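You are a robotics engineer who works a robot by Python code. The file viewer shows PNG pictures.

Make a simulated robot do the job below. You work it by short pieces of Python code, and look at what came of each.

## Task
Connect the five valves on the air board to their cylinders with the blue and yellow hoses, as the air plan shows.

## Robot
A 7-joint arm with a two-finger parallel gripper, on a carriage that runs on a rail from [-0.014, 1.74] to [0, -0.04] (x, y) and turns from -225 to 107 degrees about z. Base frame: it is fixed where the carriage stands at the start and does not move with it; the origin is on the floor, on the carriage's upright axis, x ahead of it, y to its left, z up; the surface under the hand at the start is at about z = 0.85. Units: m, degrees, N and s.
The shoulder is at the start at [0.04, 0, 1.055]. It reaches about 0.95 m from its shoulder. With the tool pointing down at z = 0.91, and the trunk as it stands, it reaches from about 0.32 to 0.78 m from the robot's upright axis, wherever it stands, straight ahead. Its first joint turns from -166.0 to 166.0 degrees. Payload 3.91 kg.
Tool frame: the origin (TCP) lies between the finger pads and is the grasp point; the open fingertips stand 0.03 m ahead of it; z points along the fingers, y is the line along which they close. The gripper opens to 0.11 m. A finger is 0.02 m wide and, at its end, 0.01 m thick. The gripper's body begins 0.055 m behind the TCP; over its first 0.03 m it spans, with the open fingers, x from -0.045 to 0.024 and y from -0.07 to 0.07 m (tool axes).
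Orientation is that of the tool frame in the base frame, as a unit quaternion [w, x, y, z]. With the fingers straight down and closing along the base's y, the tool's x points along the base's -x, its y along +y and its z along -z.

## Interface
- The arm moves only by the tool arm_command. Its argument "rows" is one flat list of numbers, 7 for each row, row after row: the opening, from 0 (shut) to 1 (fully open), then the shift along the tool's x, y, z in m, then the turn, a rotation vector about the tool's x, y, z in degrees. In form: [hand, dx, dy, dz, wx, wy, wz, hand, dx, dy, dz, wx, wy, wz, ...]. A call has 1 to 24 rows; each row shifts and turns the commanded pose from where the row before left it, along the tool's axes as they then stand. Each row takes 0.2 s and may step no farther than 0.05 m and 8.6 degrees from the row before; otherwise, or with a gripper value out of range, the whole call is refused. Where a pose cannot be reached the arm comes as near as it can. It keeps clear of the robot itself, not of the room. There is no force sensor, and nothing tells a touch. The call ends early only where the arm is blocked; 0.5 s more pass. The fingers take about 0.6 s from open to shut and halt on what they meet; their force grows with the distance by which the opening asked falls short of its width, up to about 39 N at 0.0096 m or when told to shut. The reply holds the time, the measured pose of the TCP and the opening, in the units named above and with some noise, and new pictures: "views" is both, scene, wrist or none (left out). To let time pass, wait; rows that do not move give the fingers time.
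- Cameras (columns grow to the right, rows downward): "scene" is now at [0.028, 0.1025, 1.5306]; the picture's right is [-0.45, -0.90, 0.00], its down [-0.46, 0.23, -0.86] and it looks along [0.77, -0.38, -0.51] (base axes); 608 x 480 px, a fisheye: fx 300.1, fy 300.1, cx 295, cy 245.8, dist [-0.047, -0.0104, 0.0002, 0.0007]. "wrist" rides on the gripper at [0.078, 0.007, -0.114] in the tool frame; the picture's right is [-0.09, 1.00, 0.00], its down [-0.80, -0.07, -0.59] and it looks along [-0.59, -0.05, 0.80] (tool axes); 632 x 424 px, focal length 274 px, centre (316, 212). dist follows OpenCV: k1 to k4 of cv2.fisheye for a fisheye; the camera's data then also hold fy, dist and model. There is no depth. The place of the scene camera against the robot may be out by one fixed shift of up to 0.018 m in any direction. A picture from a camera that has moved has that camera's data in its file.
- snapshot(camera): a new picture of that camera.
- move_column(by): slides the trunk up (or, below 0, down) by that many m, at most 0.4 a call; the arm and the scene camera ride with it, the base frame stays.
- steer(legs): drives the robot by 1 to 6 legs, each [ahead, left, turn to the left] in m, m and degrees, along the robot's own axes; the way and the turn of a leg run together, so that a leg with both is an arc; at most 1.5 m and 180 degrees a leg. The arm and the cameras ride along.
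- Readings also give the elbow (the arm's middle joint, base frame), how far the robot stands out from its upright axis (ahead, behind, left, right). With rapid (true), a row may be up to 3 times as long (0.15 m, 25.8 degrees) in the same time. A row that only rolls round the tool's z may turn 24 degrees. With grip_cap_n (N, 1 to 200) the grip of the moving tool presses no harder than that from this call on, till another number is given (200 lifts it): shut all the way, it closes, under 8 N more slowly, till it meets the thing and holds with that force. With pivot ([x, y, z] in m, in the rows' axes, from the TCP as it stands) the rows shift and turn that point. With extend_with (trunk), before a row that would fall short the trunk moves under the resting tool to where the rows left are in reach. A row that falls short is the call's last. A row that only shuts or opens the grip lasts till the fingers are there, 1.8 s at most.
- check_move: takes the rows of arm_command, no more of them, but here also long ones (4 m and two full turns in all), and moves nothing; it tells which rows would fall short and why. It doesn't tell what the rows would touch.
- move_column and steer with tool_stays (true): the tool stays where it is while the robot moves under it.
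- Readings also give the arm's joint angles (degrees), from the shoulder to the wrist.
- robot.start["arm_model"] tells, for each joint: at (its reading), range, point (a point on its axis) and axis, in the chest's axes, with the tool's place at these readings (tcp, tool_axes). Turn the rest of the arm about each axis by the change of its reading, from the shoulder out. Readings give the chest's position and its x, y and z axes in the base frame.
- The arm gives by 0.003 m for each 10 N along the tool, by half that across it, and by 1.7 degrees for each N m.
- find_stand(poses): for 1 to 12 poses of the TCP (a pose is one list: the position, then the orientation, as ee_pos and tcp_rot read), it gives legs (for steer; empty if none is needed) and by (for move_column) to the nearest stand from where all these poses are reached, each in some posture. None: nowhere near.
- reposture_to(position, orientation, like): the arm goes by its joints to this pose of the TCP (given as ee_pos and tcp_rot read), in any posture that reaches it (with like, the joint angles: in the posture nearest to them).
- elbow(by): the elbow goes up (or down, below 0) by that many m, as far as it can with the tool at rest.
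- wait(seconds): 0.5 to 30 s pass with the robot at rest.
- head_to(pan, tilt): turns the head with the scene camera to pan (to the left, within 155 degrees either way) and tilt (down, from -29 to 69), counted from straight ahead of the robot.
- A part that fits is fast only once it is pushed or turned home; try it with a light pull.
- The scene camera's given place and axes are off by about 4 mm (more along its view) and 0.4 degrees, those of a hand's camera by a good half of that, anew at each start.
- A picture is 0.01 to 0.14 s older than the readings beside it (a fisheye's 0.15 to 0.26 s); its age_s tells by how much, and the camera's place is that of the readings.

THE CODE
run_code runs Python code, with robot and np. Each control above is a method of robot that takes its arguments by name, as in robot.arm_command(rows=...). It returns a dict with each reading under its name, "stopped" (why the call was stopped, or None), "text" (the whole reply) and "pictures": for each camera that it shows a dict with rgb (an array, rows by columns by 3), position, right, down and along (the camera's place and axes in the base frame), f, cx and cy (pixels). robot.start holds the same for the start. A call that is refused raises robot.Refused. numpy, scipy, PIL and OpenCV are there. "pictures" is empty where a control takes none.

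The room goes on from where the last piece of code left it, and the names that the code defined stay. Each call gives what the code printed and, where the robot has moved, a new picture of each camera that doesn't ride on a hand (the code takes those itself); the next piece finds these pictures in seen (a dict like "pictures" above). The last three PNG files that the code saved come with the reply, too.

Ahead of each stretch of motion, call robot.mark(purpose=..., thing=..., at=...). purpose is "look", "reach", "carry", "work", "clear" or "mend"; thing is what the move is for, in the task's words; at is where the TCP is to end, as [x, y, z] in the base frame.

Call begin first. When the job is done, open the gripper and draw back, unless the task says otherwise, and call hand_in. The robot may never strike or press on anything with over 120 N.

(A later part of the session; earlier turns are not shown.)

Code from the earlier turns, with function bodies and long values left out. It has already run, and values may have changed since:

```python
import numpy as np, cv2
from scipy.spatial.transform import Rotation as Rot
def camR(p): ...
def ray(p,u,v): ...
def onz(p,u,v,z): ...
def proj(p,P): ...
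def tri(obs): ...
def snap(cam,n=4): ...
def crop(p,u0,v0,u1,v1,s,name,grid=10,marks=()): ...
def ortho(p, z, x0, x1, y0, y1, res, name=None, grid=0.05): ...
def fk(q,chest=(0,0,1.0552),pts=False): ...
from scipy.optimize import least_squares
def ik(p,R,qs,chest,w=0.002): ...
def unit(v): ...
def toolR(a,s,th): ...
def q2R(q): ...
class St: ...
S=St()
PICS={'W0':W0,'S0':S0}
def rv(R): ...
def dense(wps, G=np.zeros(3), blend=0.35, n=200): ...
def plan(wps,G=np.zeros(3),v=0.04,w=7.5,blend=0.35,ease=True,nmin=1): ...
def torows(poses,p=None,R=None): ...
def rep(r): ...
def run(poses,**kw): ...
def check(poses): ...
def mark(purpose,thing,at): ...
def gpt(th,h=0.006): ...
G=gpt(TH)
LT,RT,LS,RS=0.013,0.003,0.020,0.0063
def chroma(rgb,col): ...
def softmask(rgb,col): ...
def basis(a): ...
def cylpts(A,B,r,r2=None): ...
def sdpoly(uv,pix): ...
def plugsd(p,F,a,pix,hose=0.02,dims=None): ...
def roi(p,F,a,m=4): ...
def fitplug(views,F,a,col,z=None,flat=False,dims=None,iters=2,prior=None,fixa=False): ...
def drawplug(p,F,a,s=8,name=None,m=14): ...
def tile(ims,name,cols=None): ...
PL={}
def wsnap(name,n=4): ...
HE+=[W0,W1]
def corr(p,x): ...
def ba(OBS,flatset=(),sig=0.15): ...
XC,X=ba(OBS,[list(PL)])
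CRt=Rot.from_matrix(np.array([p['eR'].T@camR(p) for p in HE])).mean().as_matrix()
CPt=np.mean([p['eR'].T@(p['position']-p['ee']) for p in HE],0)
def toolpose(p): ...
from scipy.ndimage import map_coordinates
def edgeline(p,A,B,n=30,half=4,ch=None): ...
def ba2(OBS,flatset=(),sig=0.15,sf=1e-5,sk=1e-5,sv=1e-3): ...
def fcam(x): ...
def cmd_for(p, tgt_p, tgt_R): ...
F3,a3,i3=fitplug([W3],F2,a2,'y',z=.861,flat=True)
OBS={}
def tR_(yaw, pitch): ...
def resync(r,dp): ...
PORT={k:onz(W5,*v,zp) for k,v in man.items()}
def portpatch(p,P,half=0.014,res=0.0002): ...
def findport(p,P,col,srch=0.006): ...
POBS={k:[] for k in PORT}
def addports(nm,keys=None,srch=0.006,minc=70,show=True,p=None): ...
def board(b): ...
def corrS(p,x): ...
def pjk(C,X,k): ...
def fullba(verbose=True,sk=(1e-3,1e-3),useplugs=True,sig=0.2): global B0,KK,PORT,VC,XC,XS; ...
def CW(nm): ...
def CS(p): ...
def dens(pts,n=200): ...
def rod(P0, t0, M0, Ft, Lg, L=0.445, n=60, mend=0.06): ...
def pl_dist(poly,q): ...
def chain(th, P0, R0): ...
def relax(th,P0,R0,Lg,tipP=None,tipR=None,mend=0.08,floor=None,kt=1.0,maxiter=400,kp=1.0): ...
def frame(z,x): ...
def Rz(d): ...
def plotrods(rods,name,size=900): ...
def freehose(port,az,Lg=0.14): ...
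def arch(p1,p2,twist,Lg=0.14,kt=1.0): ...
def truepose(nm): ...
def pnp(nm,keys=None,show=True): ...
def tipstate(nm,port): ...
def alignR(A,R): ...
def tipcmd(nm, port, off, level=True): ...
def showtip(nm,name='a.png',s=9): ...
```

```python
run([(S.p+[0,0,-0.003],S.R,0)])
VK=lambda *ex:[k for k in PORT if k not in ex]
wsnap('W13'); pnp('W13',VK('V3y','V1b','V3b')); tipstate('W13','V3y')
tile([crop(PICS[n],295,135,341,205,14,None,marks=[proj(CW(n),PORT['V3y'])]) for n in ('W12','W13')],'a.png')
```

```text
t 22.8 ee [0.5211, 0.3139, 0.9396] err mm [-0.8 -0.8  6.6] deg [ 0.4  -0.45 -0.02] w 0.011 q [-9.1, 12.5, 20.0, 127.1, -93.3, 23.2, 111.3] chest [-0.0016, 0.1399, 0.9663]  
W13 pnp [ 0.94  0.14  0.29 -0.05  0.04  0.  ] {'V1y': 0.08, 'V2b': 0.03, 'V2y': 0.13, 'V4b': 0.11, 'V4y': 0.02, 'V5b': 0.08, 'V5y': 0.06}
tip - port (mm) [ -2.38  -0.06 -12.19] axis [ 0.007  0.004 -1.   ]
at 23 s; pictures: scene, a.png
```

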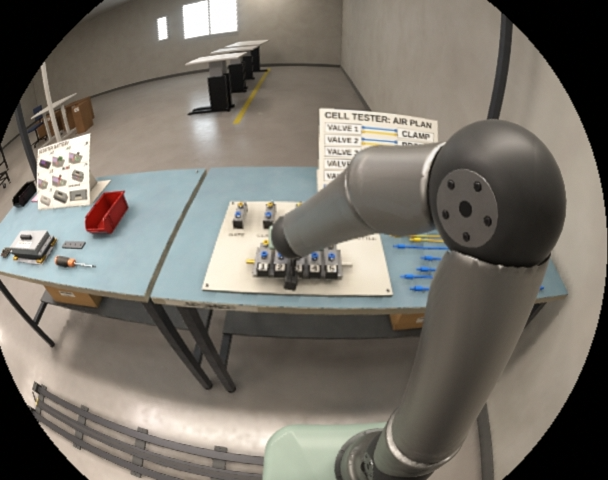

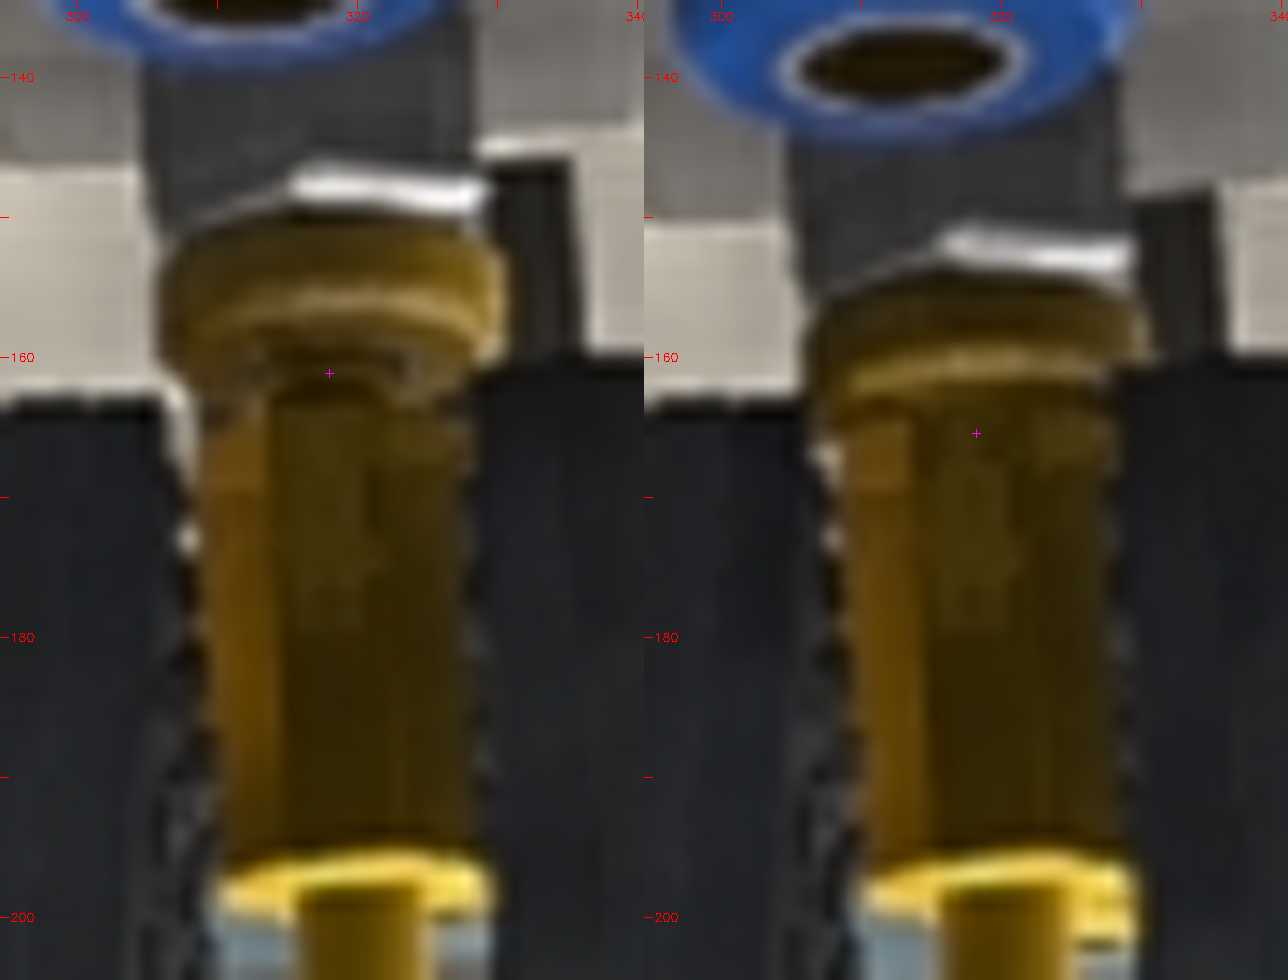

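```python
run([(S.p+[0,0,-0.0025],S.R,0)])
wsnap('W14'); pnp('W14',VK('V3y','V1b','V3b')); d14,_=tipstate('W14','V3y')
run([(S.p+[0,0,0.005],S.R,0),(S.p+[0,0,0.0105],S.R,0)])
wsnap('W15'); pnp('W15',VK('V3y','V1b','V3b')); tipstate('W15','V3y')
tile([crop(PICS[n],295,135,341,205,14,None,marks=[proj(CW(n),PORT['V3y'])]) for n in ('W14','W15')],'a.png')
```

```text
t 23.3 ee [0.5208, 0.3139, 0.9391] err mm [-1.1 -0.8  8.6] deg [ 0.46 -0.81  0.13] w 0.011 q [-9.2, 12.6, 20.0, 127.4, -95.0, 23.5, 113.2] chest [-0.0017, 0.1398, 0.9665]  
W14 pnp [ 1.11 -0.36 -0.45 -0.02  0.07 -0.08] {'V1y': 0.03, 'V2b': 0.09, 'V2y': 0.08, 'V4b': 0.1, 'V4y': 0.08, 'V5b': 0.15, 'V5y': 0.05}
tip - port (mm) [ -2.32  -0.06 -12.51] axis [ 0.012  0.004 -1.   ]
t 24.0 ee [0.5225, 0.3142, 0.9389] err mm [ 0.6 -0.5 -2.1] deg [ 0.4   0.78 -0.03] w 0.011 q [-8.9, 12.3, 20.1, 126.4, -88.6, 22.9, 106.7] chest [-0.0001, 0.1399, 0.9662]  
W15 pnp [ 0.55 -0.39 -0.86 -0.03  0.04  0.  ] {'V1y': 0.01, 'V2b': 0.03, 'V2y': 0.07, 'V4b': 0.08, 'V4y': 0.05, 'V5b': 0.02, 'V5y': 0.03}
tip - port (mm) [ -2.54  -0.04 -12.26] axis [-0.014  0.003 -1.   ]
at 24 s; pictures: scene, a.png
```

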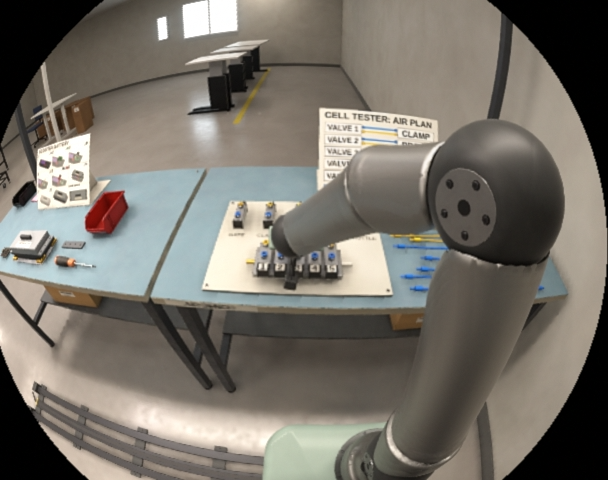

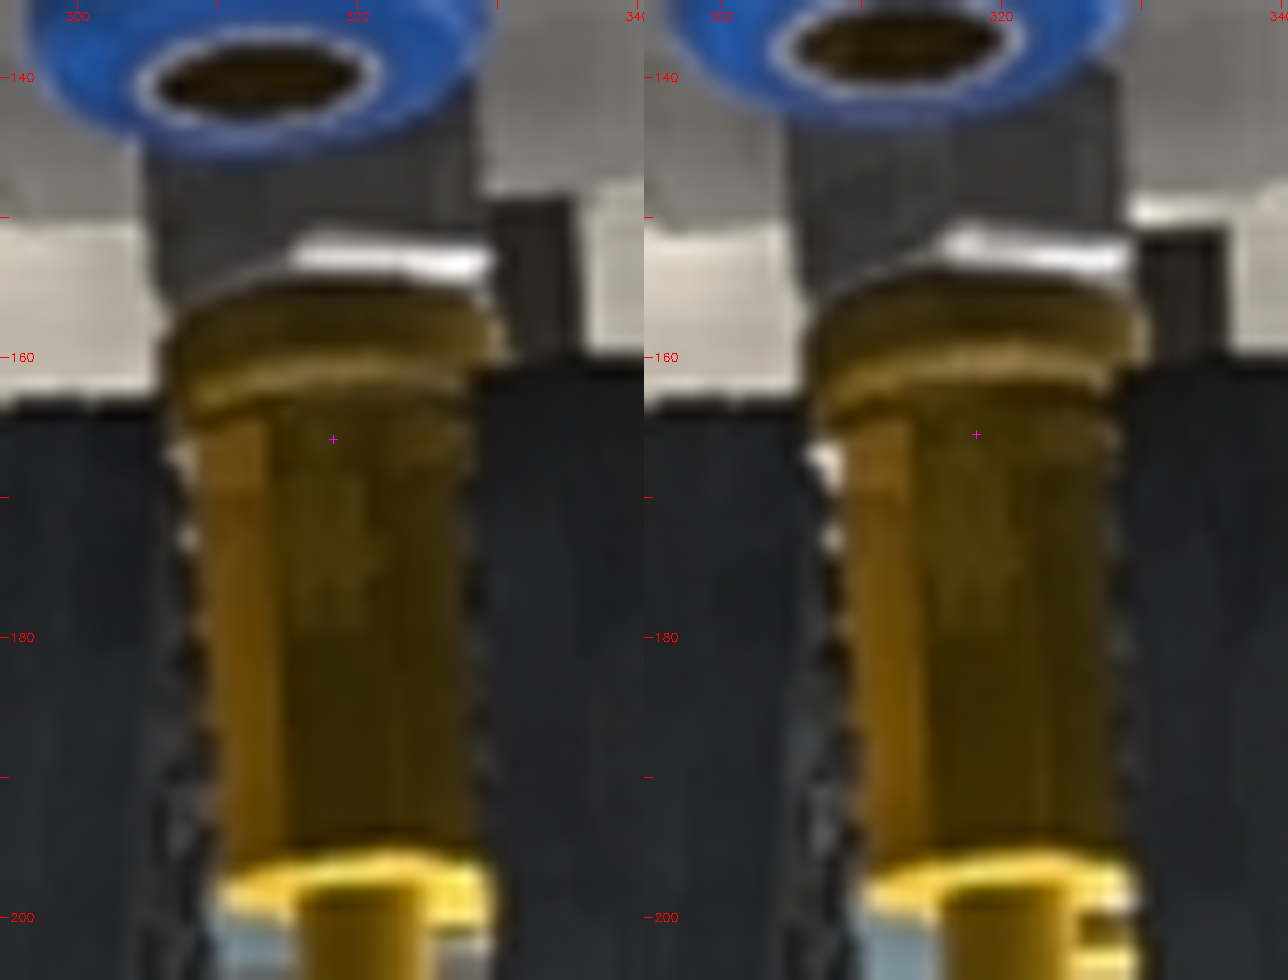

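```python
VC_keep=dict(VC)
for k in PORT: POBS[k]=[o for o in POBS[k] if o[0] not in ('W10','W12','W14')]
OBS={k:[o for o in v if o[0]!='W4'] for k,v in OBS.items()}
fullba(verbose=True,sk=(0.3,0.3))
for n in ('W12','W14','W10'): pnp(n,VK('V3y','V1b','V3b'),show=False)
for n in ('W11','W12','W13','W14','W15'):
    tp,tR=truepose(n); print(n,(tR.T@(PORT['V3y']-tp)*1000).round(2),(tR.T@[0,0,-1]).round(4))
crop(PICS['W15'],0,0,632,270,2,'w.png',grid=50); crop(PICS['W15'],0,130,200,230,6,'a.png')
```

```text
W0 10 rms 0.11 max 0.23 [ 0.04 -0.05  0.03  0.03 -0.04  0.05]
W1 7 rms 0.07 max 0.11 [-0.24  0.09 -0.02 -0.01 -0.06 -0.  ]
W11 7 rms 0.04 max 0.06 [-0.32 -0.13  0.09  0.01 -0.04  0.03]
W13 7 rms 0.06 max 0.11 [ 0.84  0.13  0.53 -0.02  0.05 -0.  ]
W15 7 rms 0.04 max 0.08 [ 0.47 -0.34 -0.57  0.02  0.04 -0.  ]
W2 7 rms 0.06 max 0.11 [ 0.44  0.08 -0.21 -0.02  0.1   0.01]
W3 4 rms 0.08 max 0.15 [-0.17 -0.1   0.19 -0.01 -0.01 -0.12]
W5 16 rms 0.04 max 0.08 [-0.14  0.02 -0.07 -0.01 -0.    0.03]
W6 8 rms 0.06 max 0.15 [-0.24 -0.24  0.02  0.05 -0.04 -0.05]
W7 9 rms 0.06 max 0.17 [-0.12 -0.25 -0.21  0.05  0.    0.  ]
W8 9 rms 0.04 max 0.10 [ 0.38  0.39  0.81 -0.04  0.05  0.01]
W9 8 rms 0.05 max 0.09 [-0.55  0.45 -0.42 -0.05 -0.03 -0.  ]
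S5 rms 0.14
S0 rms 0.20
plug z [0.856  0.856  0.8561 0.8558 0.856  0.856  0.856  0.8598]
XC [ 0.81 -1.11 -1.82 -0.05 -0.16 -0.06] [1.67 0.78 0.76 0.06 0.1  0.04] K [-0.05  0.03] XS [  2.63   1.94  -5.72  -0.32  -0.04   0.25 -11.58   1.49   0.17] 
B [4.3000e-01 5.0486e+02 3.1515e+02 9.1150e+02 4.0040e+01 4.0000e+01
 6.6994e+02 3.1684e+02 9.0250e+02 8.8510e+01 4.6120e+01] [0.1  0.61 1.62 0.74 0.09 0.12 1.07 1.73 0.94 0.27 0.23] cost 57.341960875667866 248
W11 [11.78  0.84 45.61] [0.7054 0.0033 0.7088]
W12 [ 5.91  0.77 39.8 ] [0.7116 0.0032 0.7026]
W13 [ 4.01  0.75 37.82] [0.7126 0.004  0.7016]
W14 [ 3.76  0.76 37.65] [0.7164 0.0035 0.6977]
W15 [ 4.01  0.73 37.63] [0.6974 0.0053 0.7167]
at 24 s; pictures: w.png, a.png
```

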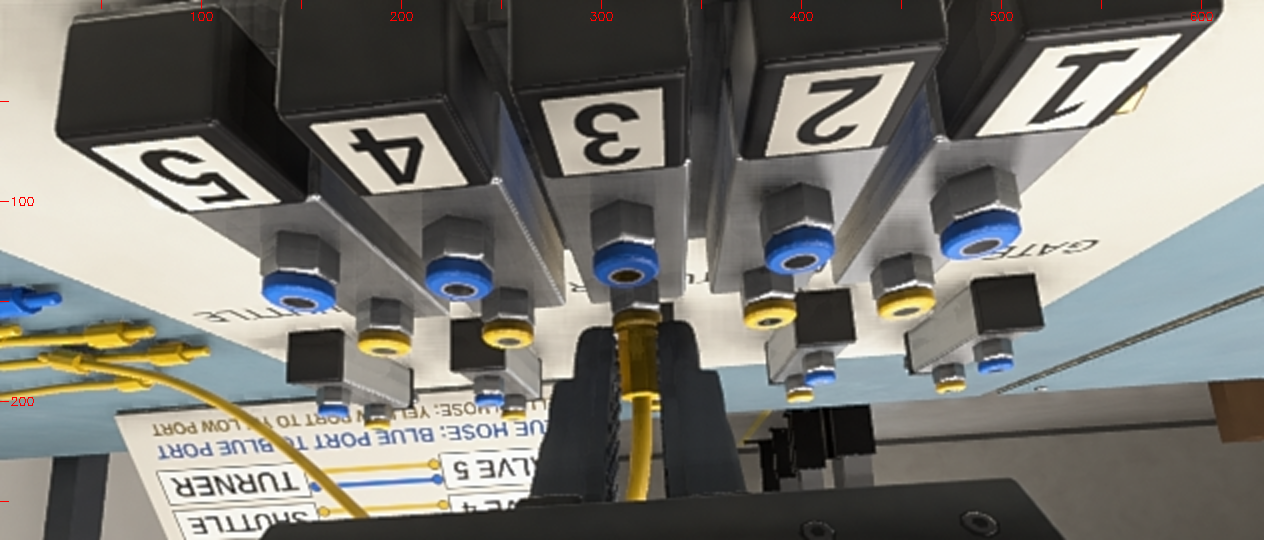

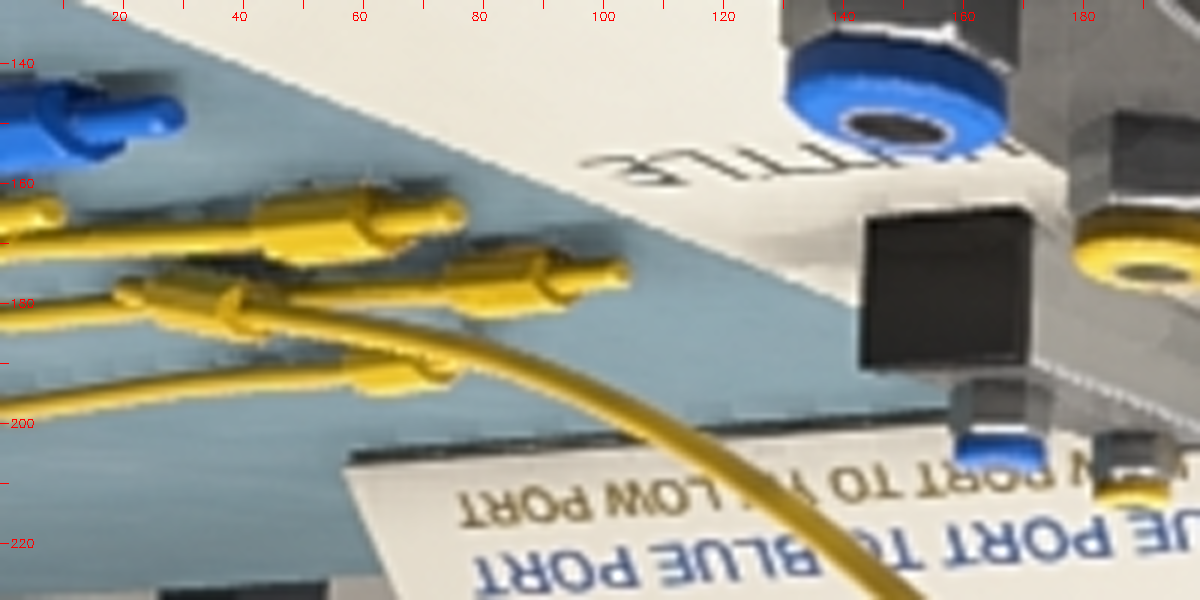

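```python
HF_true1=np.array([0.0036,0.00075,0.0374])
c15=CW('W15'); print(onz(c15,21,178,0.856),onz(c15,38,181,0.862))
mark('clear','yellow hose',S.p-S.R[:,2]*0.05)
run([(S.p+[0,0,-0.003],S.R,0.024),(S.p+[0,0,-0.003],S.R,0.024)])
pa=S.p+[-0.045,0,0.035]; 
Rm=tR_(95,-15); pm=np.array([0.63,0.06,1.04])
wps=[(pa,S.R,0.028),(np.array([0.47,0.26,1.08]),tR_(25,25),0.03),(np.array([0.55,0.15,1.10]),tR_(65,0),0.03),(pm,Rm,0.03)]
ps=plan(wps,G); check(ps)
mark('reach','free end of the yellow hose',[0.66,0.03,0.89])
run(ps); wsnap('W16'); pnp('W16'); crop(PICS['W16'],0,0,632,270,2,'w.png',grid=50)
```

```text
[ 0.67265516 -0.03999797  0.856     ] [ 0.67057603 -0.01560796  0.862     ]
t 25.0 ee [0.5219, 0.3138, 0.9395] err mm [ 0.  -0.9  1.5] deg [ 0.4   0.31 -0.03] w 0.0238 q [-9.0, 12.5, 20.0, 126.7, -90.7, 23.1, 108.8] chest [-0.0002, 0.1398, 0.9666]  
18 every row is in reach
t 29.1 ee [0.6285, 0.0587, 1.0398] err mm [-1.5 -1.3 -0.2] deg [ 0.27  0.09 -0.02] w 0.0299 q [2.3, 30.7, -1.0, 70.7, -14.4, 77.0, -95.0] chest [0.0, 0.1404, 0.965]  
W16 pnp [-0.7   0.46 -0.16 -0.1  -0.21 -0.02] {'SHUTTLEy': 0.04}
at 29 s; pictures: scene, w.png
```

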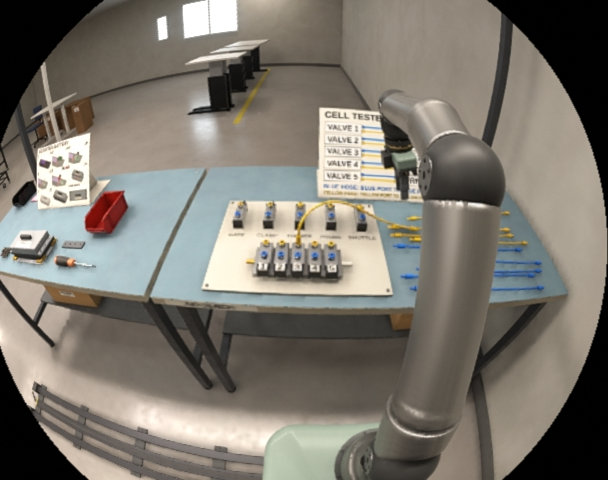

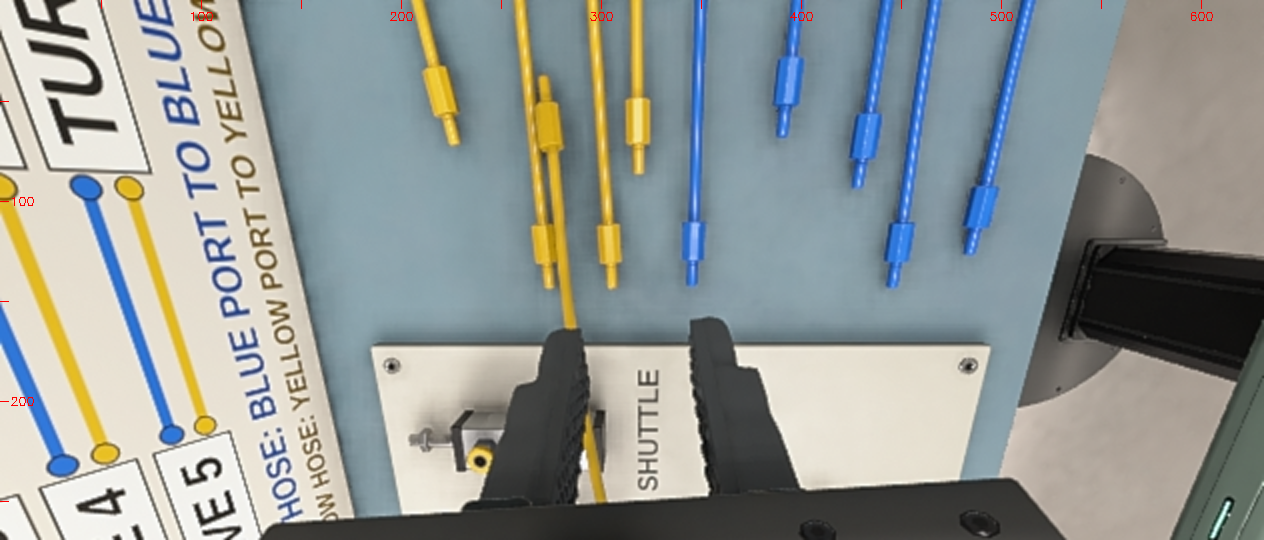

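```python
VC['W16']=np.zeros(6)
for k in PORT: POBS[k]=[o for o in POBS[k] if o[0]!='W16']
c16=CW('W16'); crop(c16,235,20,335,160,8,'a.png')
S16=PICS['S16']=snap('scene',6); crop(S16,280,185,450,275,8,'b.png')
for k,(x,y,col) in {'Y4':(.681,.037,'y'),'Y3':(.648,.037,'y'),'Y2':(.633,-.02,'y'),'B5':(.602,.036,'b'),'B4':(.559,-.04,'b'),'B3':(.517,-.015,'b'),'B2':(.491,.035,'b'),'B1':(.452,.018,'b')}.items():
    Fi,ai,ii=fitplug([c16],(x,y,.856),(0,1,0),col,z=.856,flat=True); print(k,Fi.round(4),ai.round(3),ii)
print(onz(c16,271.5,38,.853))
```

```text
Y4 [0.6773 0.0357 0.856 ] [-0.076  0.997  0.   ] {'rms': 0.332, 'grow': array([3.37])}
Y3 [0.6451 0.0383 0.856 ] [-0.058  0.998 -0.   ] {'rms': 0.074, 'grow': array([0.26])}
Y2 [ 0.6303 -0.0201  0.856 ] [-0.017  1.     0.   ] {'rms': 0.069, 'grow': array([0.23])}
B5 [0.5999 0.0371 0.856 ] [-0.003  1.    -0.   ] {'rms': 0.079, 'grow': array([-0.08])}
B4 [ 0.5566 -0.0371  0.856 ] [ 0.029  1.    -0.   ] {'rms': 0.077, 'grow': array([0.06])}
B3 [ 0.5151 -0.0132  0.856 ] [0.03 1.   0.  ] {'rms': 0.076, 'grow': array([0.02])}
B2 [0.4886 0.0376 0.856 ] [-0.014  1.    -0.   ] {'rms': 0.078, 'grow': array([-0.04])}
B1 [0.4498 0.02   0.856 ] [0.03 1.   0.  ] {'rms': 0.08, 'grow': array([-0.05])}
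[ 0.6776218  -0.05073338  0.853     ]
at 29 s; pictures: a.png, b.png
```

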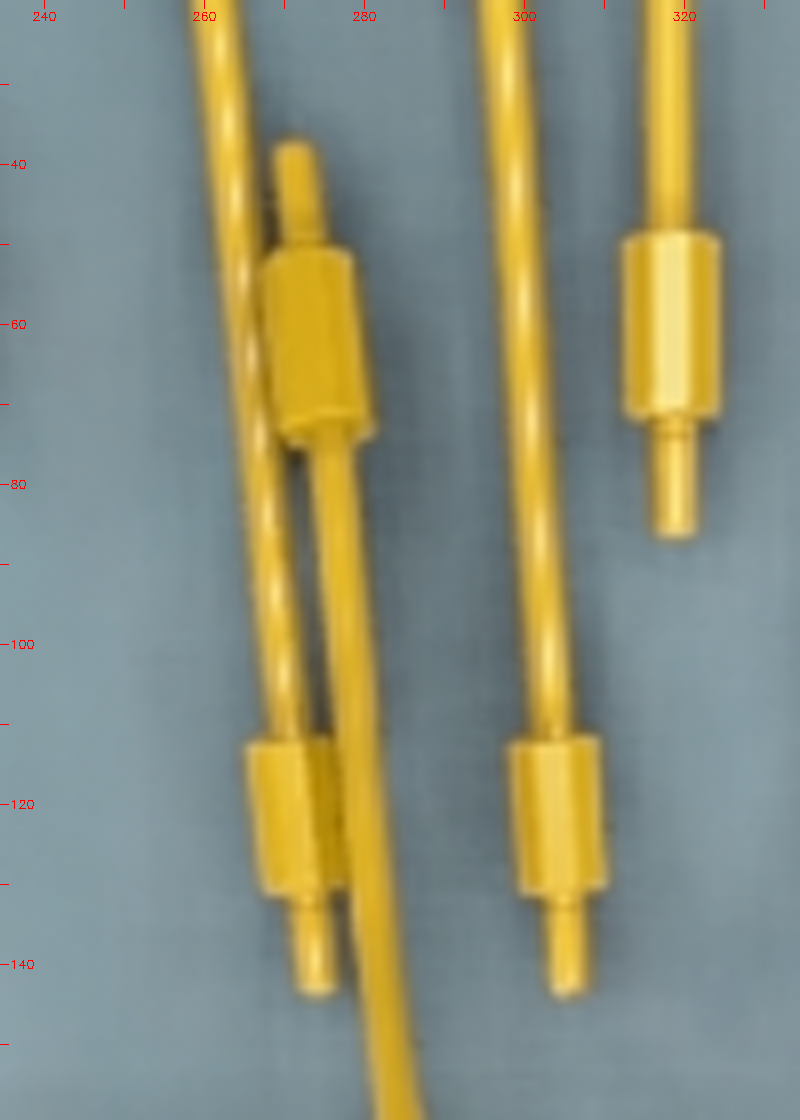

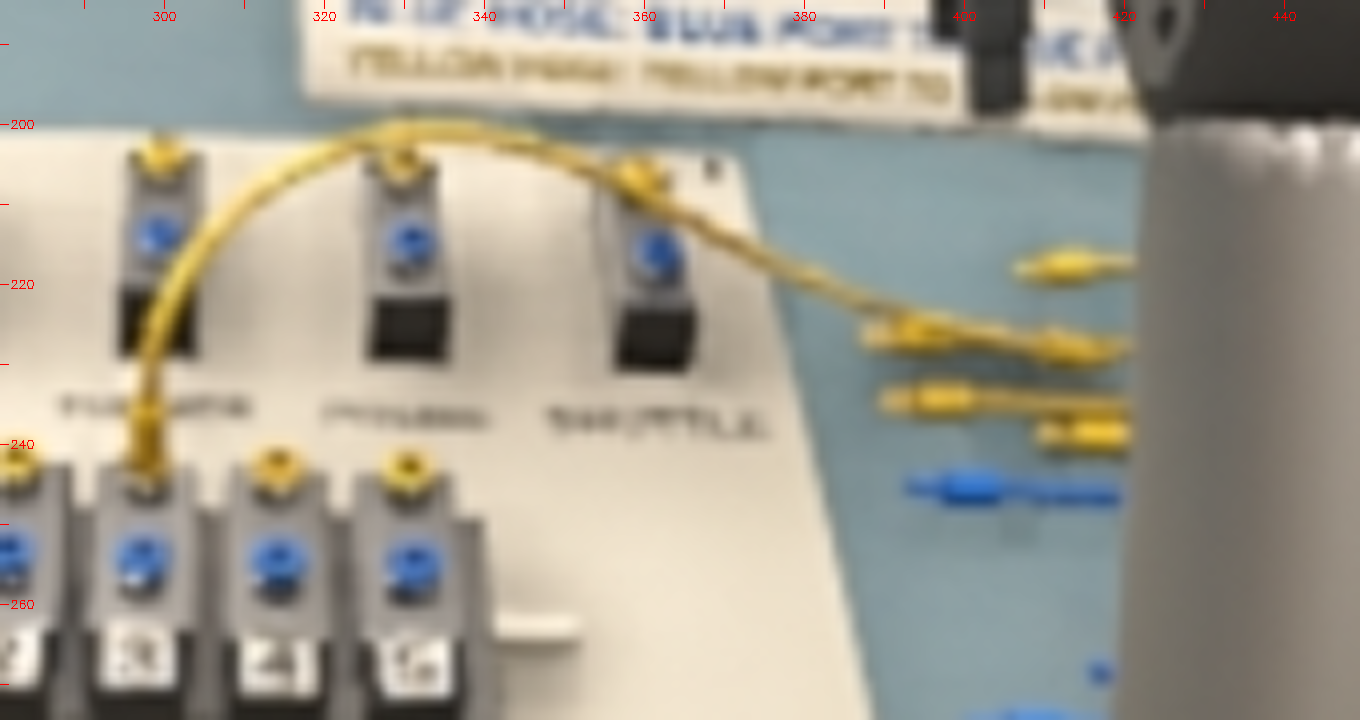

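```python
for k,(x,y,col) in {'Y3':(.6451,.038,'y'),'B5':(.60,.037,'b'),'B3':(.515,-.013,'b'),'B2':(.489,.0376,'b'),'B1':(.45,.02,'b')}.items():
    Fi,ai,ii=fitplug([c16],(x,y,.856),PL[k][2],col,z=.856,flat=True); OBS[k]=[o for o in OBS[k] if o[0]!='W16']+[('W16',*proj(c16,Fi-ai*0.004))]
c5=CW('W5')
for k,(x,y,col) in {'Y3':(.6451,.038,'y'),'B5':(.60,.037,'b'),'B3':(.515,-.013,'b'),'B2':(.489,.0376,'b'),'B1':(.45,.02,'b')}.items():
    Fi,ai,ii=fitplug([c5],(x,y,.856),PL[k][2],col,z=.856,flat=True); print(k,Fi.round(4),ii); OBS[k]=[o for o in OBS[k] if o[0]!='W5']+[('W5',*proj(c5,Fi-ai*0.004))]
addports('W16',['SHUTTLEy'],p=c16)
fullba(verbose=True,sk=(0.3,0.3))
```

```text
Y3 [0.6472 0.0392 0.856 ] {'rms': 0.082, 'grow': array([0.22])}
B5 [0.6021 0.0382 0.856 ] {'rms': 0.072, 'grow': array([0.05])}
B3 [ 0.5171 -0.0125  0.856 ] {'rms': 0.072, 'grow': array([0.07])}
B2 [0.4905 0.0385 0.856 ] {'rms': 0.073, 'grow': array([0.02])}
B1 [0.4515 0.0211 0.856 ] {'rms': 0.064, 'grow': array([-0.01])}
W16 SHUTTLEy:[-2.1 -1.3] c170
W0 10 rms 0.11 max 0.24 [ 0.12 -0.08 -0.03  0.06 -0.02  0.06]
W1 7 rms 0.08 max 0.15 [-0.18  0.11  0.08 -0.01 -0.08  0.01]
W10 7 rms 0.06 max 0.10 [ 0.21  0.31 -0.   -0.03  0.04  0.06]
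W11 7 rms 0.04 max 0.06 [-0.54 -0.06  0.01  0.01 -0.05  0.03]
W12 7 rms 0.08 max 0.15 [ 0.15 -0.35  0.7  -0.   -0.01  0.  ]
W13 7 rms 0.06 max 0.11 [ 0.6   0.21  0.43 -0.03  0.04  0.  ]
W14 7 rms 0.06 max 0.13 [ 0.76 -0.24 -0.28  0.01  0.07 -0.08]
W15 7 rms 0.04 max 0.08 [ 0.25 -0.27 -0.67  0.01  0.03 -0.  ]
W16 6 rms 0.09 max 0.24 [-0.09 -0.   -0.14  0.01 -0.   -0.02]
W2 7 rms 0.07 max 0.15 [ 0.46  0.07 -0.13 -0.02  0.07  0.02]
W3 4 rms 0.09 max 0.19 [-0.2  -0.11  0.25 -0.01 -0.02 -0.13]
W5 21 rms 0.05 max 0.12 [-0.26 -0.03 -0.08  0.02 -0.01  0.03]
W6 8 rms 0.07 max 0.17 [-0.32 -0.24  0.06  0.04 -0.06 -0.05]
W7 9 rms 0.06 max 0.20 [-0.29 -0.18 -0.24  0.04 -0.01 -0.  ]
W8 9 rms 0.04 max 0.09 [ 0.16  0.46  0.72 -0.04  0.03  0.02]
W9 8 rms 0.05 max 0.10 [-0.79  0.53 -0.51 -0.05 -0.04  0.  ]
S5 rms 0.15
S0 rms 0.20
plug z [0.8563 0.8563 0.8562 0.8563 0.8564 0.8563 0.8563 0.8599]
XC [-0.13 -0.98 -1.95 -0.03 -0.19 -0.06] [0.5  0.44 0.6  0.05 0.07 0.03] K [-0.11  0.06] XS [ 2.820e+00  1.910e+00 -5.690e+00 -3.400e-01 -1.000e-02  2.600e-01
 -1.148e+01  7.900e-01 -1.000e-02] 
B [3.9000e-01 5.0445e+02 3.1388e+02 9.1168e+02 4.0020e+01 3.9930e+01
 6.6936e+02 3.1549e+02 9.0260e+02 8.8450e+01 4.6060e+01] [0.07 0.38 0.43 0.46 0.08 0.11 0.52 0.53 0.64 0.15 0.2 ] cost 80.02671321788843 312
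at 29 s; pictures: none, as the robot has not moved
```

```python
for n in ('W13','W14','W15'):
    tp,tR=truepose(n); print(n,(tR.T@(PORT['V3y']-tp)*1000).round(2))
def profile(c,F,a,s0,s1,off,lat,step=0.00005):
    # colours along the plug: line offset 'off' toward the camera, lateral offsets 'lat'
    w=np.array(c['position'])-F; n=unit(w-a*(w@a)); l=np.cross(a,n); ss=np.arange(s0,s1,step); out=0
    for t in lat:
        uv=proj(c,F+np.outer(ss,a)+n*off+l*t)
        out=out+np.stack([map_coordinates(c['rgb'][...,k].astype(float),[uv[:,1],uv[:,0]],order=3) for k in range(3)],1)
    return ss,out/len(lat)
def edgepos(ss,pr,s,win=0.0016):
    g_=np.linalg.norm(np.gradient(pr,axis=0)*[0.55,0.77,0.33],axis=1); m=np.abs(ss-s)<win; i=np.where(m)[0][g_[m].argmax()]
    j0=i
    while j0>0 and g_[j0-1]>0.5*g_[i] and g_[j0-1]<=g_[i]: j0-=1
    j1=i
    while j1<len(ss)-1 and g_[j1+1]>0.5*g_[i] and g_[j1+1]<=g_[i]: j1+=1
    w_=g_[j0:j1+1]-0.5*g_[i]; return (w_*ss[j0:j1+1]).sum()/w_.sum(), g_[i]*20
def lengths(c,F,a,plot=False):
    w=unit(np.array(c['position'])-F); sg=1 if w@a<0 else -1
    ss,pr=profile(c,F,a,0.008,0.018,0.0023*sg,(-.0008,0,.0008)); t=edgepos(ss,pr,LT,0.0025)
    ss,pr2=profile(c,F,a,-0.025,-0.015,0.006,(-.0015,0,.0015)); r_=edgepos(ss,pr2,-LS,0.002)
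    ss,pr3=profile(c,F,a,-0.005,0.005,0.006,(-.0015,0,.0015)); f_=edgepos(ss,pr3,0,0.002)
    return 'tip %.2f(%d) front %.2f(%d) rear %.2f(%d) len %.2f'%(t[0]*1e3,t[1],f_[0]*1e3,f_[1],r_[0]*1e3,r_[1],(t[0]-r_[0])*1e3),t[0],r_[0]
tp,tR=truepose('W13'); HF1=tR.T@(PORT['V3y']+[0,0,.0005]-tp); HA1=unit([.705,.004,.709]); print(HF1)
for n in ('W4','W5','W6','W7','W8','W9','W15'):
    c=CW(n); tp,tR=truepose(n); print(n,lengths(c,tp+tR@HF1,tR@HA1)[0])
for n,ks in (('W16',{'Y3':(.6451,.038),'Y2':(.6303,-.02),'B5':(.60,.037),'B4':(.5566,-.037),'B3':(.515,-.013)}),('W2',{'B3':(.517,-.014),'B5':(.602,.037),'Y3':(.647,.038)}),('W3',{'B3':(.517,-.014),'B4':(.559,-.037)}),('W4',{'B3':(.517,-.014),'B4':(.559,-.037)})):
    c=CW(n)
    for k,(x,y) in ks.items():
        Fi,ai,ii=fitplug([c],(x,y,.8563),(0,1,0),k[0].lower(),z=.8563,flat=True); print(n,k,Fi.round(4),lengths(c,Fi,ai)[0])
for n in ('W1','W2','W3','W4'):
    c=CW(n); Fi,ai,ii=fitplug([c],F3,a3,'y',z=.8599,flat=True); print(n,'Yb',Fi.round(4),lengths(c,Fi,ai)[0])
```

```text
W13 [ 4.24 -0.29 37.48]
W14 [ 4.03 -0.27 37.26]
W15 [ 4.25 -0.31 37.3 ]
[ 0.00388847 -0.00029154  0.03713409]
W4 tip 13.71(83) front 1.39(30) rear -19.64(76) len 33.36
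W5 tip 13.65(201) front 0.82(42) rear -19.67(139) len 33.32
W6 tip 13.61(77) front 0.79(40) rear -20.88(205) len 34.49
W7 tip 14.11(53) front 0.80(35) rear -20.89(206) len 34.99
W8 tip 14.67(112) front 0.78(32) rear -20.88(200) len 35.55
W9 tip 14.82(117) front 0.76(36) rear -20.88(201) len 35.70
W15 tip 14.62(30) front 0.88(90) rear -20.91(202) len 35.52
W16 Y3 [0.6464 0.0381 0.8563] tip 13.50(42) front 1.06(19) rear -19.35(46) len 32.85
W16 Y2 [ 0.6315 -0.0203  0.8563] tip 13.65(60) front -0.40(38) rear -19.84(55) len 33.48
W16 B5 [0.6012 0.0369 0.8563] tip 13.40(15) front -0.91(57) rear -19.97(53) len 33.36
W16 B4 [ 0.5579 -0.0373  0.8563] tip 12.47(46) front -0.23(65) rear -19.59(28) len 32.06
W16 B3 [ 0.5164 -0.0134  0.8563] tip 12.50(19) front 1.62(34) rear -19.58(34) len 32.08
W2 B3 [ 0.5163 -0.014   0.8563] tip 13.25(31) front -0.71(30) rear -20.56(97) len 33.80
W2 B5 [0.6012 0.0368 0.8563] tip 13.31(31) front -1.14(47) rear -20.67(99) len 33.98
W2 Y3 [0.6463 0.0382 0.8563] tip 13.44(68) front -0.91(33) rear -20.64(131) len 34.08
W3 B3 [ 0.5162 -0.0138  0.8563] tip 13.13(48) front -0.88(50) rear -20.69(109) len 33.82
W3 B4 [ 0.5579 -0.0371  0.8563] tip 13.10(47) front -1.06(88) rear -20.50(155) len 33.60
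W4 B3 [ 0.5155 -0.0127  0.8563] tip 13.42(41) front -0.22(56) rear -21.31(104) len 34.73
W4 B4 [ 0.5576 -0.0369  0.8563] tip 13.22(48) front -1.12(101) rear -20.78(154) len 33.99
W1 Yb [ 0.5216 -0.0905  0.8599] tip 13.84(70) front -0.76(34) rear -19.72(27) len 33.56
W2 Yb [ 0.5218 -0.0904  0.8599] tip 13.30(68) front 1.57(27) rear -19.76(122) len 33.05
W3 Yb [ 0.5217 -0.0904  0.8599] tip 13.29(90) front 1.03(43) rear -20.11(129) len 33.40
W4 Yb [ 0.5212 -0.0901  0.8599] tip 13.12(82) front 0.92(31) rear -19.89(78) len 33.01
at 29 s; pictures: none, as the robot has not moved
```

```python
np.set_printoptions(linewidth=220,suppress=True)
for n in ('W4','W5','W6','W7','W8'):
    im=PICS[n]['rgb'].astype(float)
    print(n,'tipR',im[138:149,316:319,0].mean(1).round(0),'B',im[138:149,316:319,2].mean(1).round(0))
    print('   rearR',im[191:203,319:322,0].mean(1).round(0),' side',im[191:204,312:314,0].mean(1).round(0))
tile([crop(PICS[n],303,137,335,205,10,None) for n in ('W4','W5','W6','W8')],'a.png')
```

```text
W4 tipR [119. 119. 118. 119. 124. 155. 217. 228. 233. 232. 230.] B [148. 148. 147. 145. 132. 115. 109.  75.  72.  73.  72.]
   rearR [175. 173. 174. 177. 173. 125. 122. 136. 136. 135. 136. 135.]  side [178. 176. 176. 176. 177. 172. 144. 116. 110.  66.  38.  35.  38.]
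W5 tipR [237. 238. 238. 238. 244. 240. 138. 143. 160. 155. 152.] B [222. 222. 222. 224. 227. 211.  75.  39.  31.  20.  20.]
   rearR [ 18.  19.  21.  18.  63. 145. 147. 100.  94.  97. 100. 103.]  side [ 18.  19.  21.  24.  20.  42. 114. 170. 166. 176. 178. 178. 163.]
W6 tipR [118. 120. 121. 122. 126. 130. 100.  99. 112. 112. 110.] B [149. 149. 150. 150. 148. 131.  64.  29.  23.  19.  18.]
   rearR [ 33.  34.  34.  29.  87. 200. 223. 113.  77.  82.  82.  82.]  side [ 58.  61.  62.  64.  63.  80. 163. 238. 234. 152.  96.  90.  92.]
W7 tipR [110. 112. 114. 120. 140. 119. 113. 110. 118. 118. 116.] B [103. 104. 107. 114. 131.  93.  57.  28.  24.  20.  20.]
   rearR [ 34.  34.  35.  31.  87. 199. 224. 113.  74.  80.  80.  79.]  side [ 57.  59.  60.  62.  60.  77. 159. 236. 234. 154.  99.  96.  96.]
W8 tipR [ 49.  53. 108. 162. 109.  65.  84. 100. 108. 108. 106.] B [19. 16. 51. 86. 37.  4. 15. 14. 13. 11. 10.]
   rearR [ 46.  47.  47.  43.  92. 202. 224. 116.  81.  87.  87.  87.]  side [ 56.  60.  64.  66.  65.  80. 160. 232. 228. 166. 104. 100. 102.]
at 29 s; pictures: a.png
```

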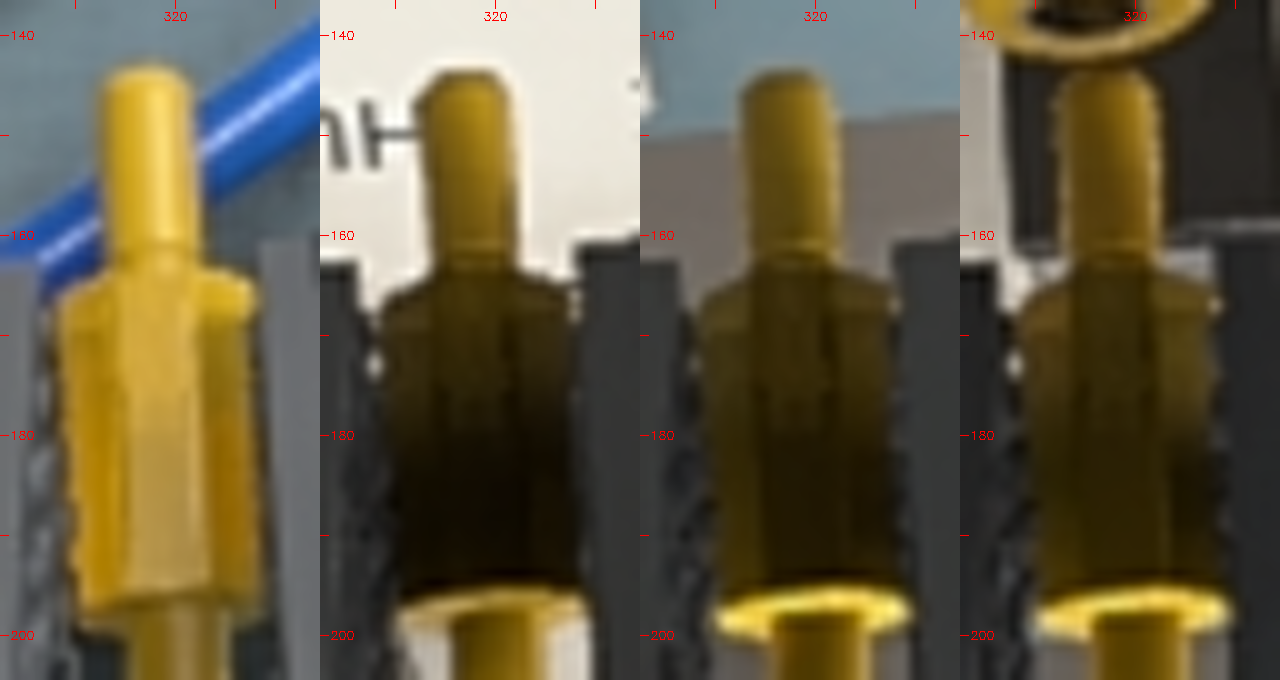

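```python
c15=CW('W15'); c16=CW('W16')
def centerline(c,col,pts,half=7):
    m=softmask(c['rgb'],col); out=[]
    pts=np.array(pts,float)
    for i,q in enumerate(pts):
        d=unit(pts[min(i+1,len(pts)-1)]-pts[max(i-1,0)]); n=np.array([-d[1],d[0]]); ss=np.arange(-half,half+.01,.25)
        w=map_coordinates(m,[q[1]+ss*n[1],q[0]+ss*n[0]],order=1); out.append(q+n*(w*ss).sum()/w.sum())
    return np.array(out)
tr16=dens([(271.3,38),(273,51),(275.7,73),(277.7,90),(279.7,110),(282,135),(284,160)],300)
for q in [(20,178.2),(26,178.8),(38,181.3),(55,184.2),(80,190.3),(100,198.5),(120,212)]:
    best=min((tri([(c15,*q),(c16,*w)]) for w in tr16),key=lambda t:np.abs(t[1]).sum()); print(q,best[0].round(4),np.abs(best[1]).sum().round(2))
tr=dens([(261.3,22),(263.7,45),(267,75),(269.7,100),(270.7,110)],200)
for q in [(2,181.5),(12,180.8),(55,178.3),(70,177.5)]:
    best=min((tri([(c15,*q),(c16,*w)]) for w in tr),key=lambda t:np.abs(t[1]).sum()); print('Y4',q,best[0].round(4),np.abs(best[1]).sum().round(2))
crop(c15,0,165,110,205,12,'a.png')
```

```text
(20, 178.2) [ 0.6789 -0.051   0.8537] 0.54
(26, 178.8) [ 0.6779 -0.0421  0.8553] 0.12
(38, 181.3) [ 0.6757 -0.0237  0.8604] 0.08
(55, 184.2) [0.6728 0.0015 0.8665] 0.01
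(80, 190.3) [0.6693 0.0365 0.8771] 0.13
(100, 198.5) [0.6663 0.0642 0.8892] 0.16
(120, 212) [0.6721 0.0703 0.9008] 29.26
Y4 (2, 181.5) [ 0.6821 -0.0675  0.857 ] 19.26
Y4 (12, 180.8) [ 0.6858 -0.0659  0.8544] 7.67
Y4 (55, 178.3) [ 0.6851 -0.013   0.8547] 0.0
Y4 (70, 177.5) [0.6838 0.0077 0.8556] 0.09
at 29 s; pictures: a.png
```

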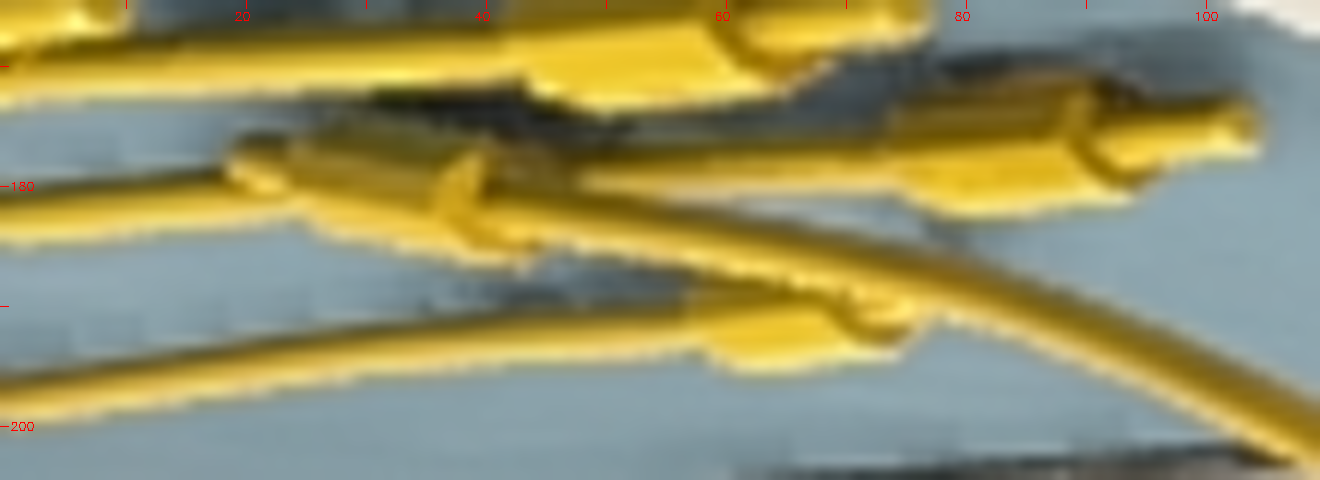

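```python
def camtool():
    # corrected camera in the virtual tool frame
    Rc=CRt@Rot.from_rotvec(np.radians(XC[3:6])).as_matrix(); return dict(position=CPt+CRt@XC[:3]*1e-3,right=Rc[:,0],down=Rc[:,1],along=Rc[:,2],f=274.,cx=316.,cy=212.)
CT=camtool()
print('CP from all readings',np.mean([p['eR'].T@(p['position']-p['ee']) for p in HE],0).round(4),CPt.round(4),np.degrees(rv(CRt.T@Rot.from_matrix(np.array([p['eR'].T@camR(p) for p in HE])).mean().as_matrix())).round(2))
obs=[(0.1098,(222,169.3),(415.7,153.6)),(0.0598,(263.5,165.8),(370.5,157.2)),(0.0278,(291.5,164),(343.3,159.7)),(0.0224,(296.3,163.7),(338.3,160.0)),(0.011,(305.8,162.9),(328.4,160.9))]
def f(x):
    r=[]
    for w,L,R_ in obs:
        r+=list(proj(CT,np.array([x[0],x[1]-w*500-x[3],x[2]])*1e-3)-L)+list(proj(CT,np.array([x[0],x[1]+w*500+x[3],x[2]])*1e-3)-R_)
    r+=list(proj(CT,np.array([x[0]-x[4],x[1]-54.9-x[3],x[2]])*1e-3)-(230.7,196.5))+list(proj(CT,np.array([x[0]-x[4],x[1]+54.9+x[3],x[2]])*1e-3)-(411.8,183.3))
    return r
s=least_squares(f,[10,0,30,0.5,20]); print(s.x.round(2),np.round(s.fun,1))
```

```text
CP from all readings [ 0.0783  0.0062 -0.1143] [ 0.0785  0.0056 -0.1134] [-0.08 -0.03  0.06]
[10.59 -0.53 29.53  0.99 19.11] [-0.  -0.   0.1  0.4  0.5  0.1  0.6  0.3 -0.2 -0.2 -0.4  0.  -0.4 -0.3 -0.1  0.1 -0.1 -0.3 -0.1 -0.   0.1 -0.  -0.  -0. ]
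at 29 s; pictures: none, as the robot has not moved
```

```python
CPm=np.mean([p['eR'].T@(p['position']-p['ee']) for p in HE],0); CRm=Rot.from_matrix(np.array([p['eR'].T@camR(p) for p in HE])).mean().as_matrix()
def eediff(p):
    Rc=camR(p); return np.r_[Rc.T@(p['ee']+p['eR']@CPm-p['position'])*1e3,np.degrees(rv(Rc.T@p['eR']@CRm))]
ns=['W%d'%i for i in range(5,16)]; D=np.array([eediff(PICS[n]) for n in ns]); V=np.array([VC[n] for n in ns])
print('sd diff',D.std(0).round(2),'sd VC',V.std(0).round(2),'gain',((D*V).sum(0)/(D*D).sum(0)).round(2),'resid',(V-0.5*D).std(0).round(2))
FO=np.array([0.001,-0.0005,-0.0005])
def GP(h,th=45): return gpt(th,h)+FO
def goto_true(nm,tp_t,R_t):
    # command that puts the true tool at the target, from the offset seen in picture nm
    ap,aR=truepose(nm); cp,cR=PICS[nm]['cmd']; Gm=np.array([0,0,0.03]); Rn=(cR@aR.T)@R_t
    return tp_t+R_t@Gm+(cp+cR@Gm-ap-aR@Gm)-Rn@Gm,Rn
a=unit([0.11,-0.966,-0.235]); F=np.array([.6776,-.038,.8565])
def sroll(a,deg):
    s=unit(np.array([0,0,1.])-a*a[2]); return Rot.from_rotvec(a*np.radians(deg)).apply(s)
s_=sroll(a,15); print(s_)
R=toolR(a,s_,45); g=F-a*0.0145
tgt=g-R@GP(0.0045)
cp,cR=goto_true('W16',tgt+[0,0,0.03]-a*0.01,R)
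ps=plan([(cp,cR,0.018)],G); check(ps+[(cp-[0,0,0.03]+a*0.01,cR,0.018)])
```

```text
sd diff [0.72 0.75 0.69 0.09 0.09 0.08] sd VC [0.45 0.3  0.43 0.03 0.04 0.04] gain [0.48 0.2  0.19 0.12 0.18 0.38] resid [0.28 0.32 0.46 0.04 0.04 0.02]
[-0.2314813  -0.25476374  0.93888862]
6 every row is in reach
at 29 s; pictures: scene
```

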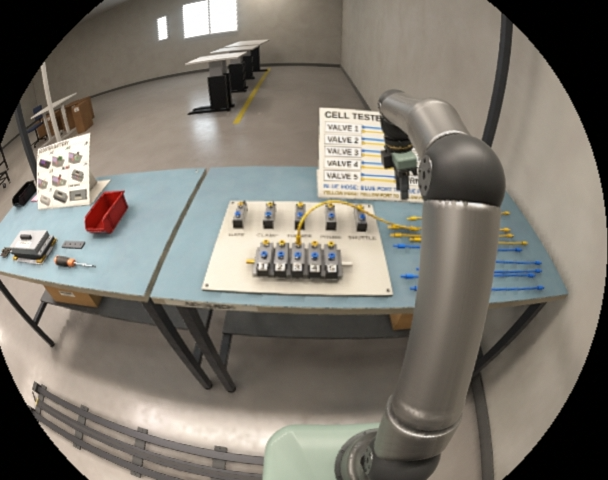

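```python
GAIN=np.array([.35,.35,.35,.25,.25,.25])
def look(nm,ports=True,ex=()):
    p=wsnap(nm); VC[nm]=GAIN*eediff(p)
    if ports: pnp(nm,[k for k in PORT if k not in USED and k not in ex])
    return CW(nm)
def pnp(nm,keys=None,show=True):
    p=PICS[nm]; x0=GAIN*eediff(p); VC[nm]=x0; bad=set()
    for it in range(3):
        addports(nm,keys,srch=0.003,show=False,p=CW(nm))
        for k in bad: POBS[k]=[o for o in POBS[k] if o[0]!=nm]
        ob=[(k,o[1],o[2]) for k in PORT for o in POBS[k] if o[0]==nm]
        if not ob: print(nm,'no ports'); VC[nm]=x0; return
        X=np.array([PORT[o[0]] for o in ob]); uv=np.array([o[1:] for o in ob])
        s=least_squares(lambda x:np.r_[(proj(corr(p,XC+x),X)-uv).ravel()/0.12,(x-x0)/[.45,.45,.45,.06,.06,.06]],x0,loss='soft_l1'); VC[nm]=s.x
        e=np.hypot(*(proj(CW(nm),X)-uv).T)
        if it<2 and e.max()>0.45: bad|={o[0] for o,d in zip(ob,e) if d>max(0.45,e.max()*0.5)}
    if show: print(nm,'pnp',(s.x-x0).round(2),{o[0]:round(float(d),2) for o,d in zip(ob,e)},'dropped',bad)
USED={'V3y'}
mark('reach','free end of the yellow hose',tgt)
run(ps); c=look('W17',ports=False)
crop(c,0,0,632,270,2,'w.png',grid=50); drawplug(c,F,a,name='a.png',m=30)
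```

```text
t 30.8 ee [0.6689, -0.0046, 0.9162] err mm [-1.3 -0.2 -0.4] deg [0.38 0.17 0.09] w 0.0178 q [-3.7, 37.2, -11.7, 85.5, -31.9, 44.5, -73.1] chest [0.0, 0.1404, 0.9649]
at 31 s; pictures: scene, w.png, a.png
```

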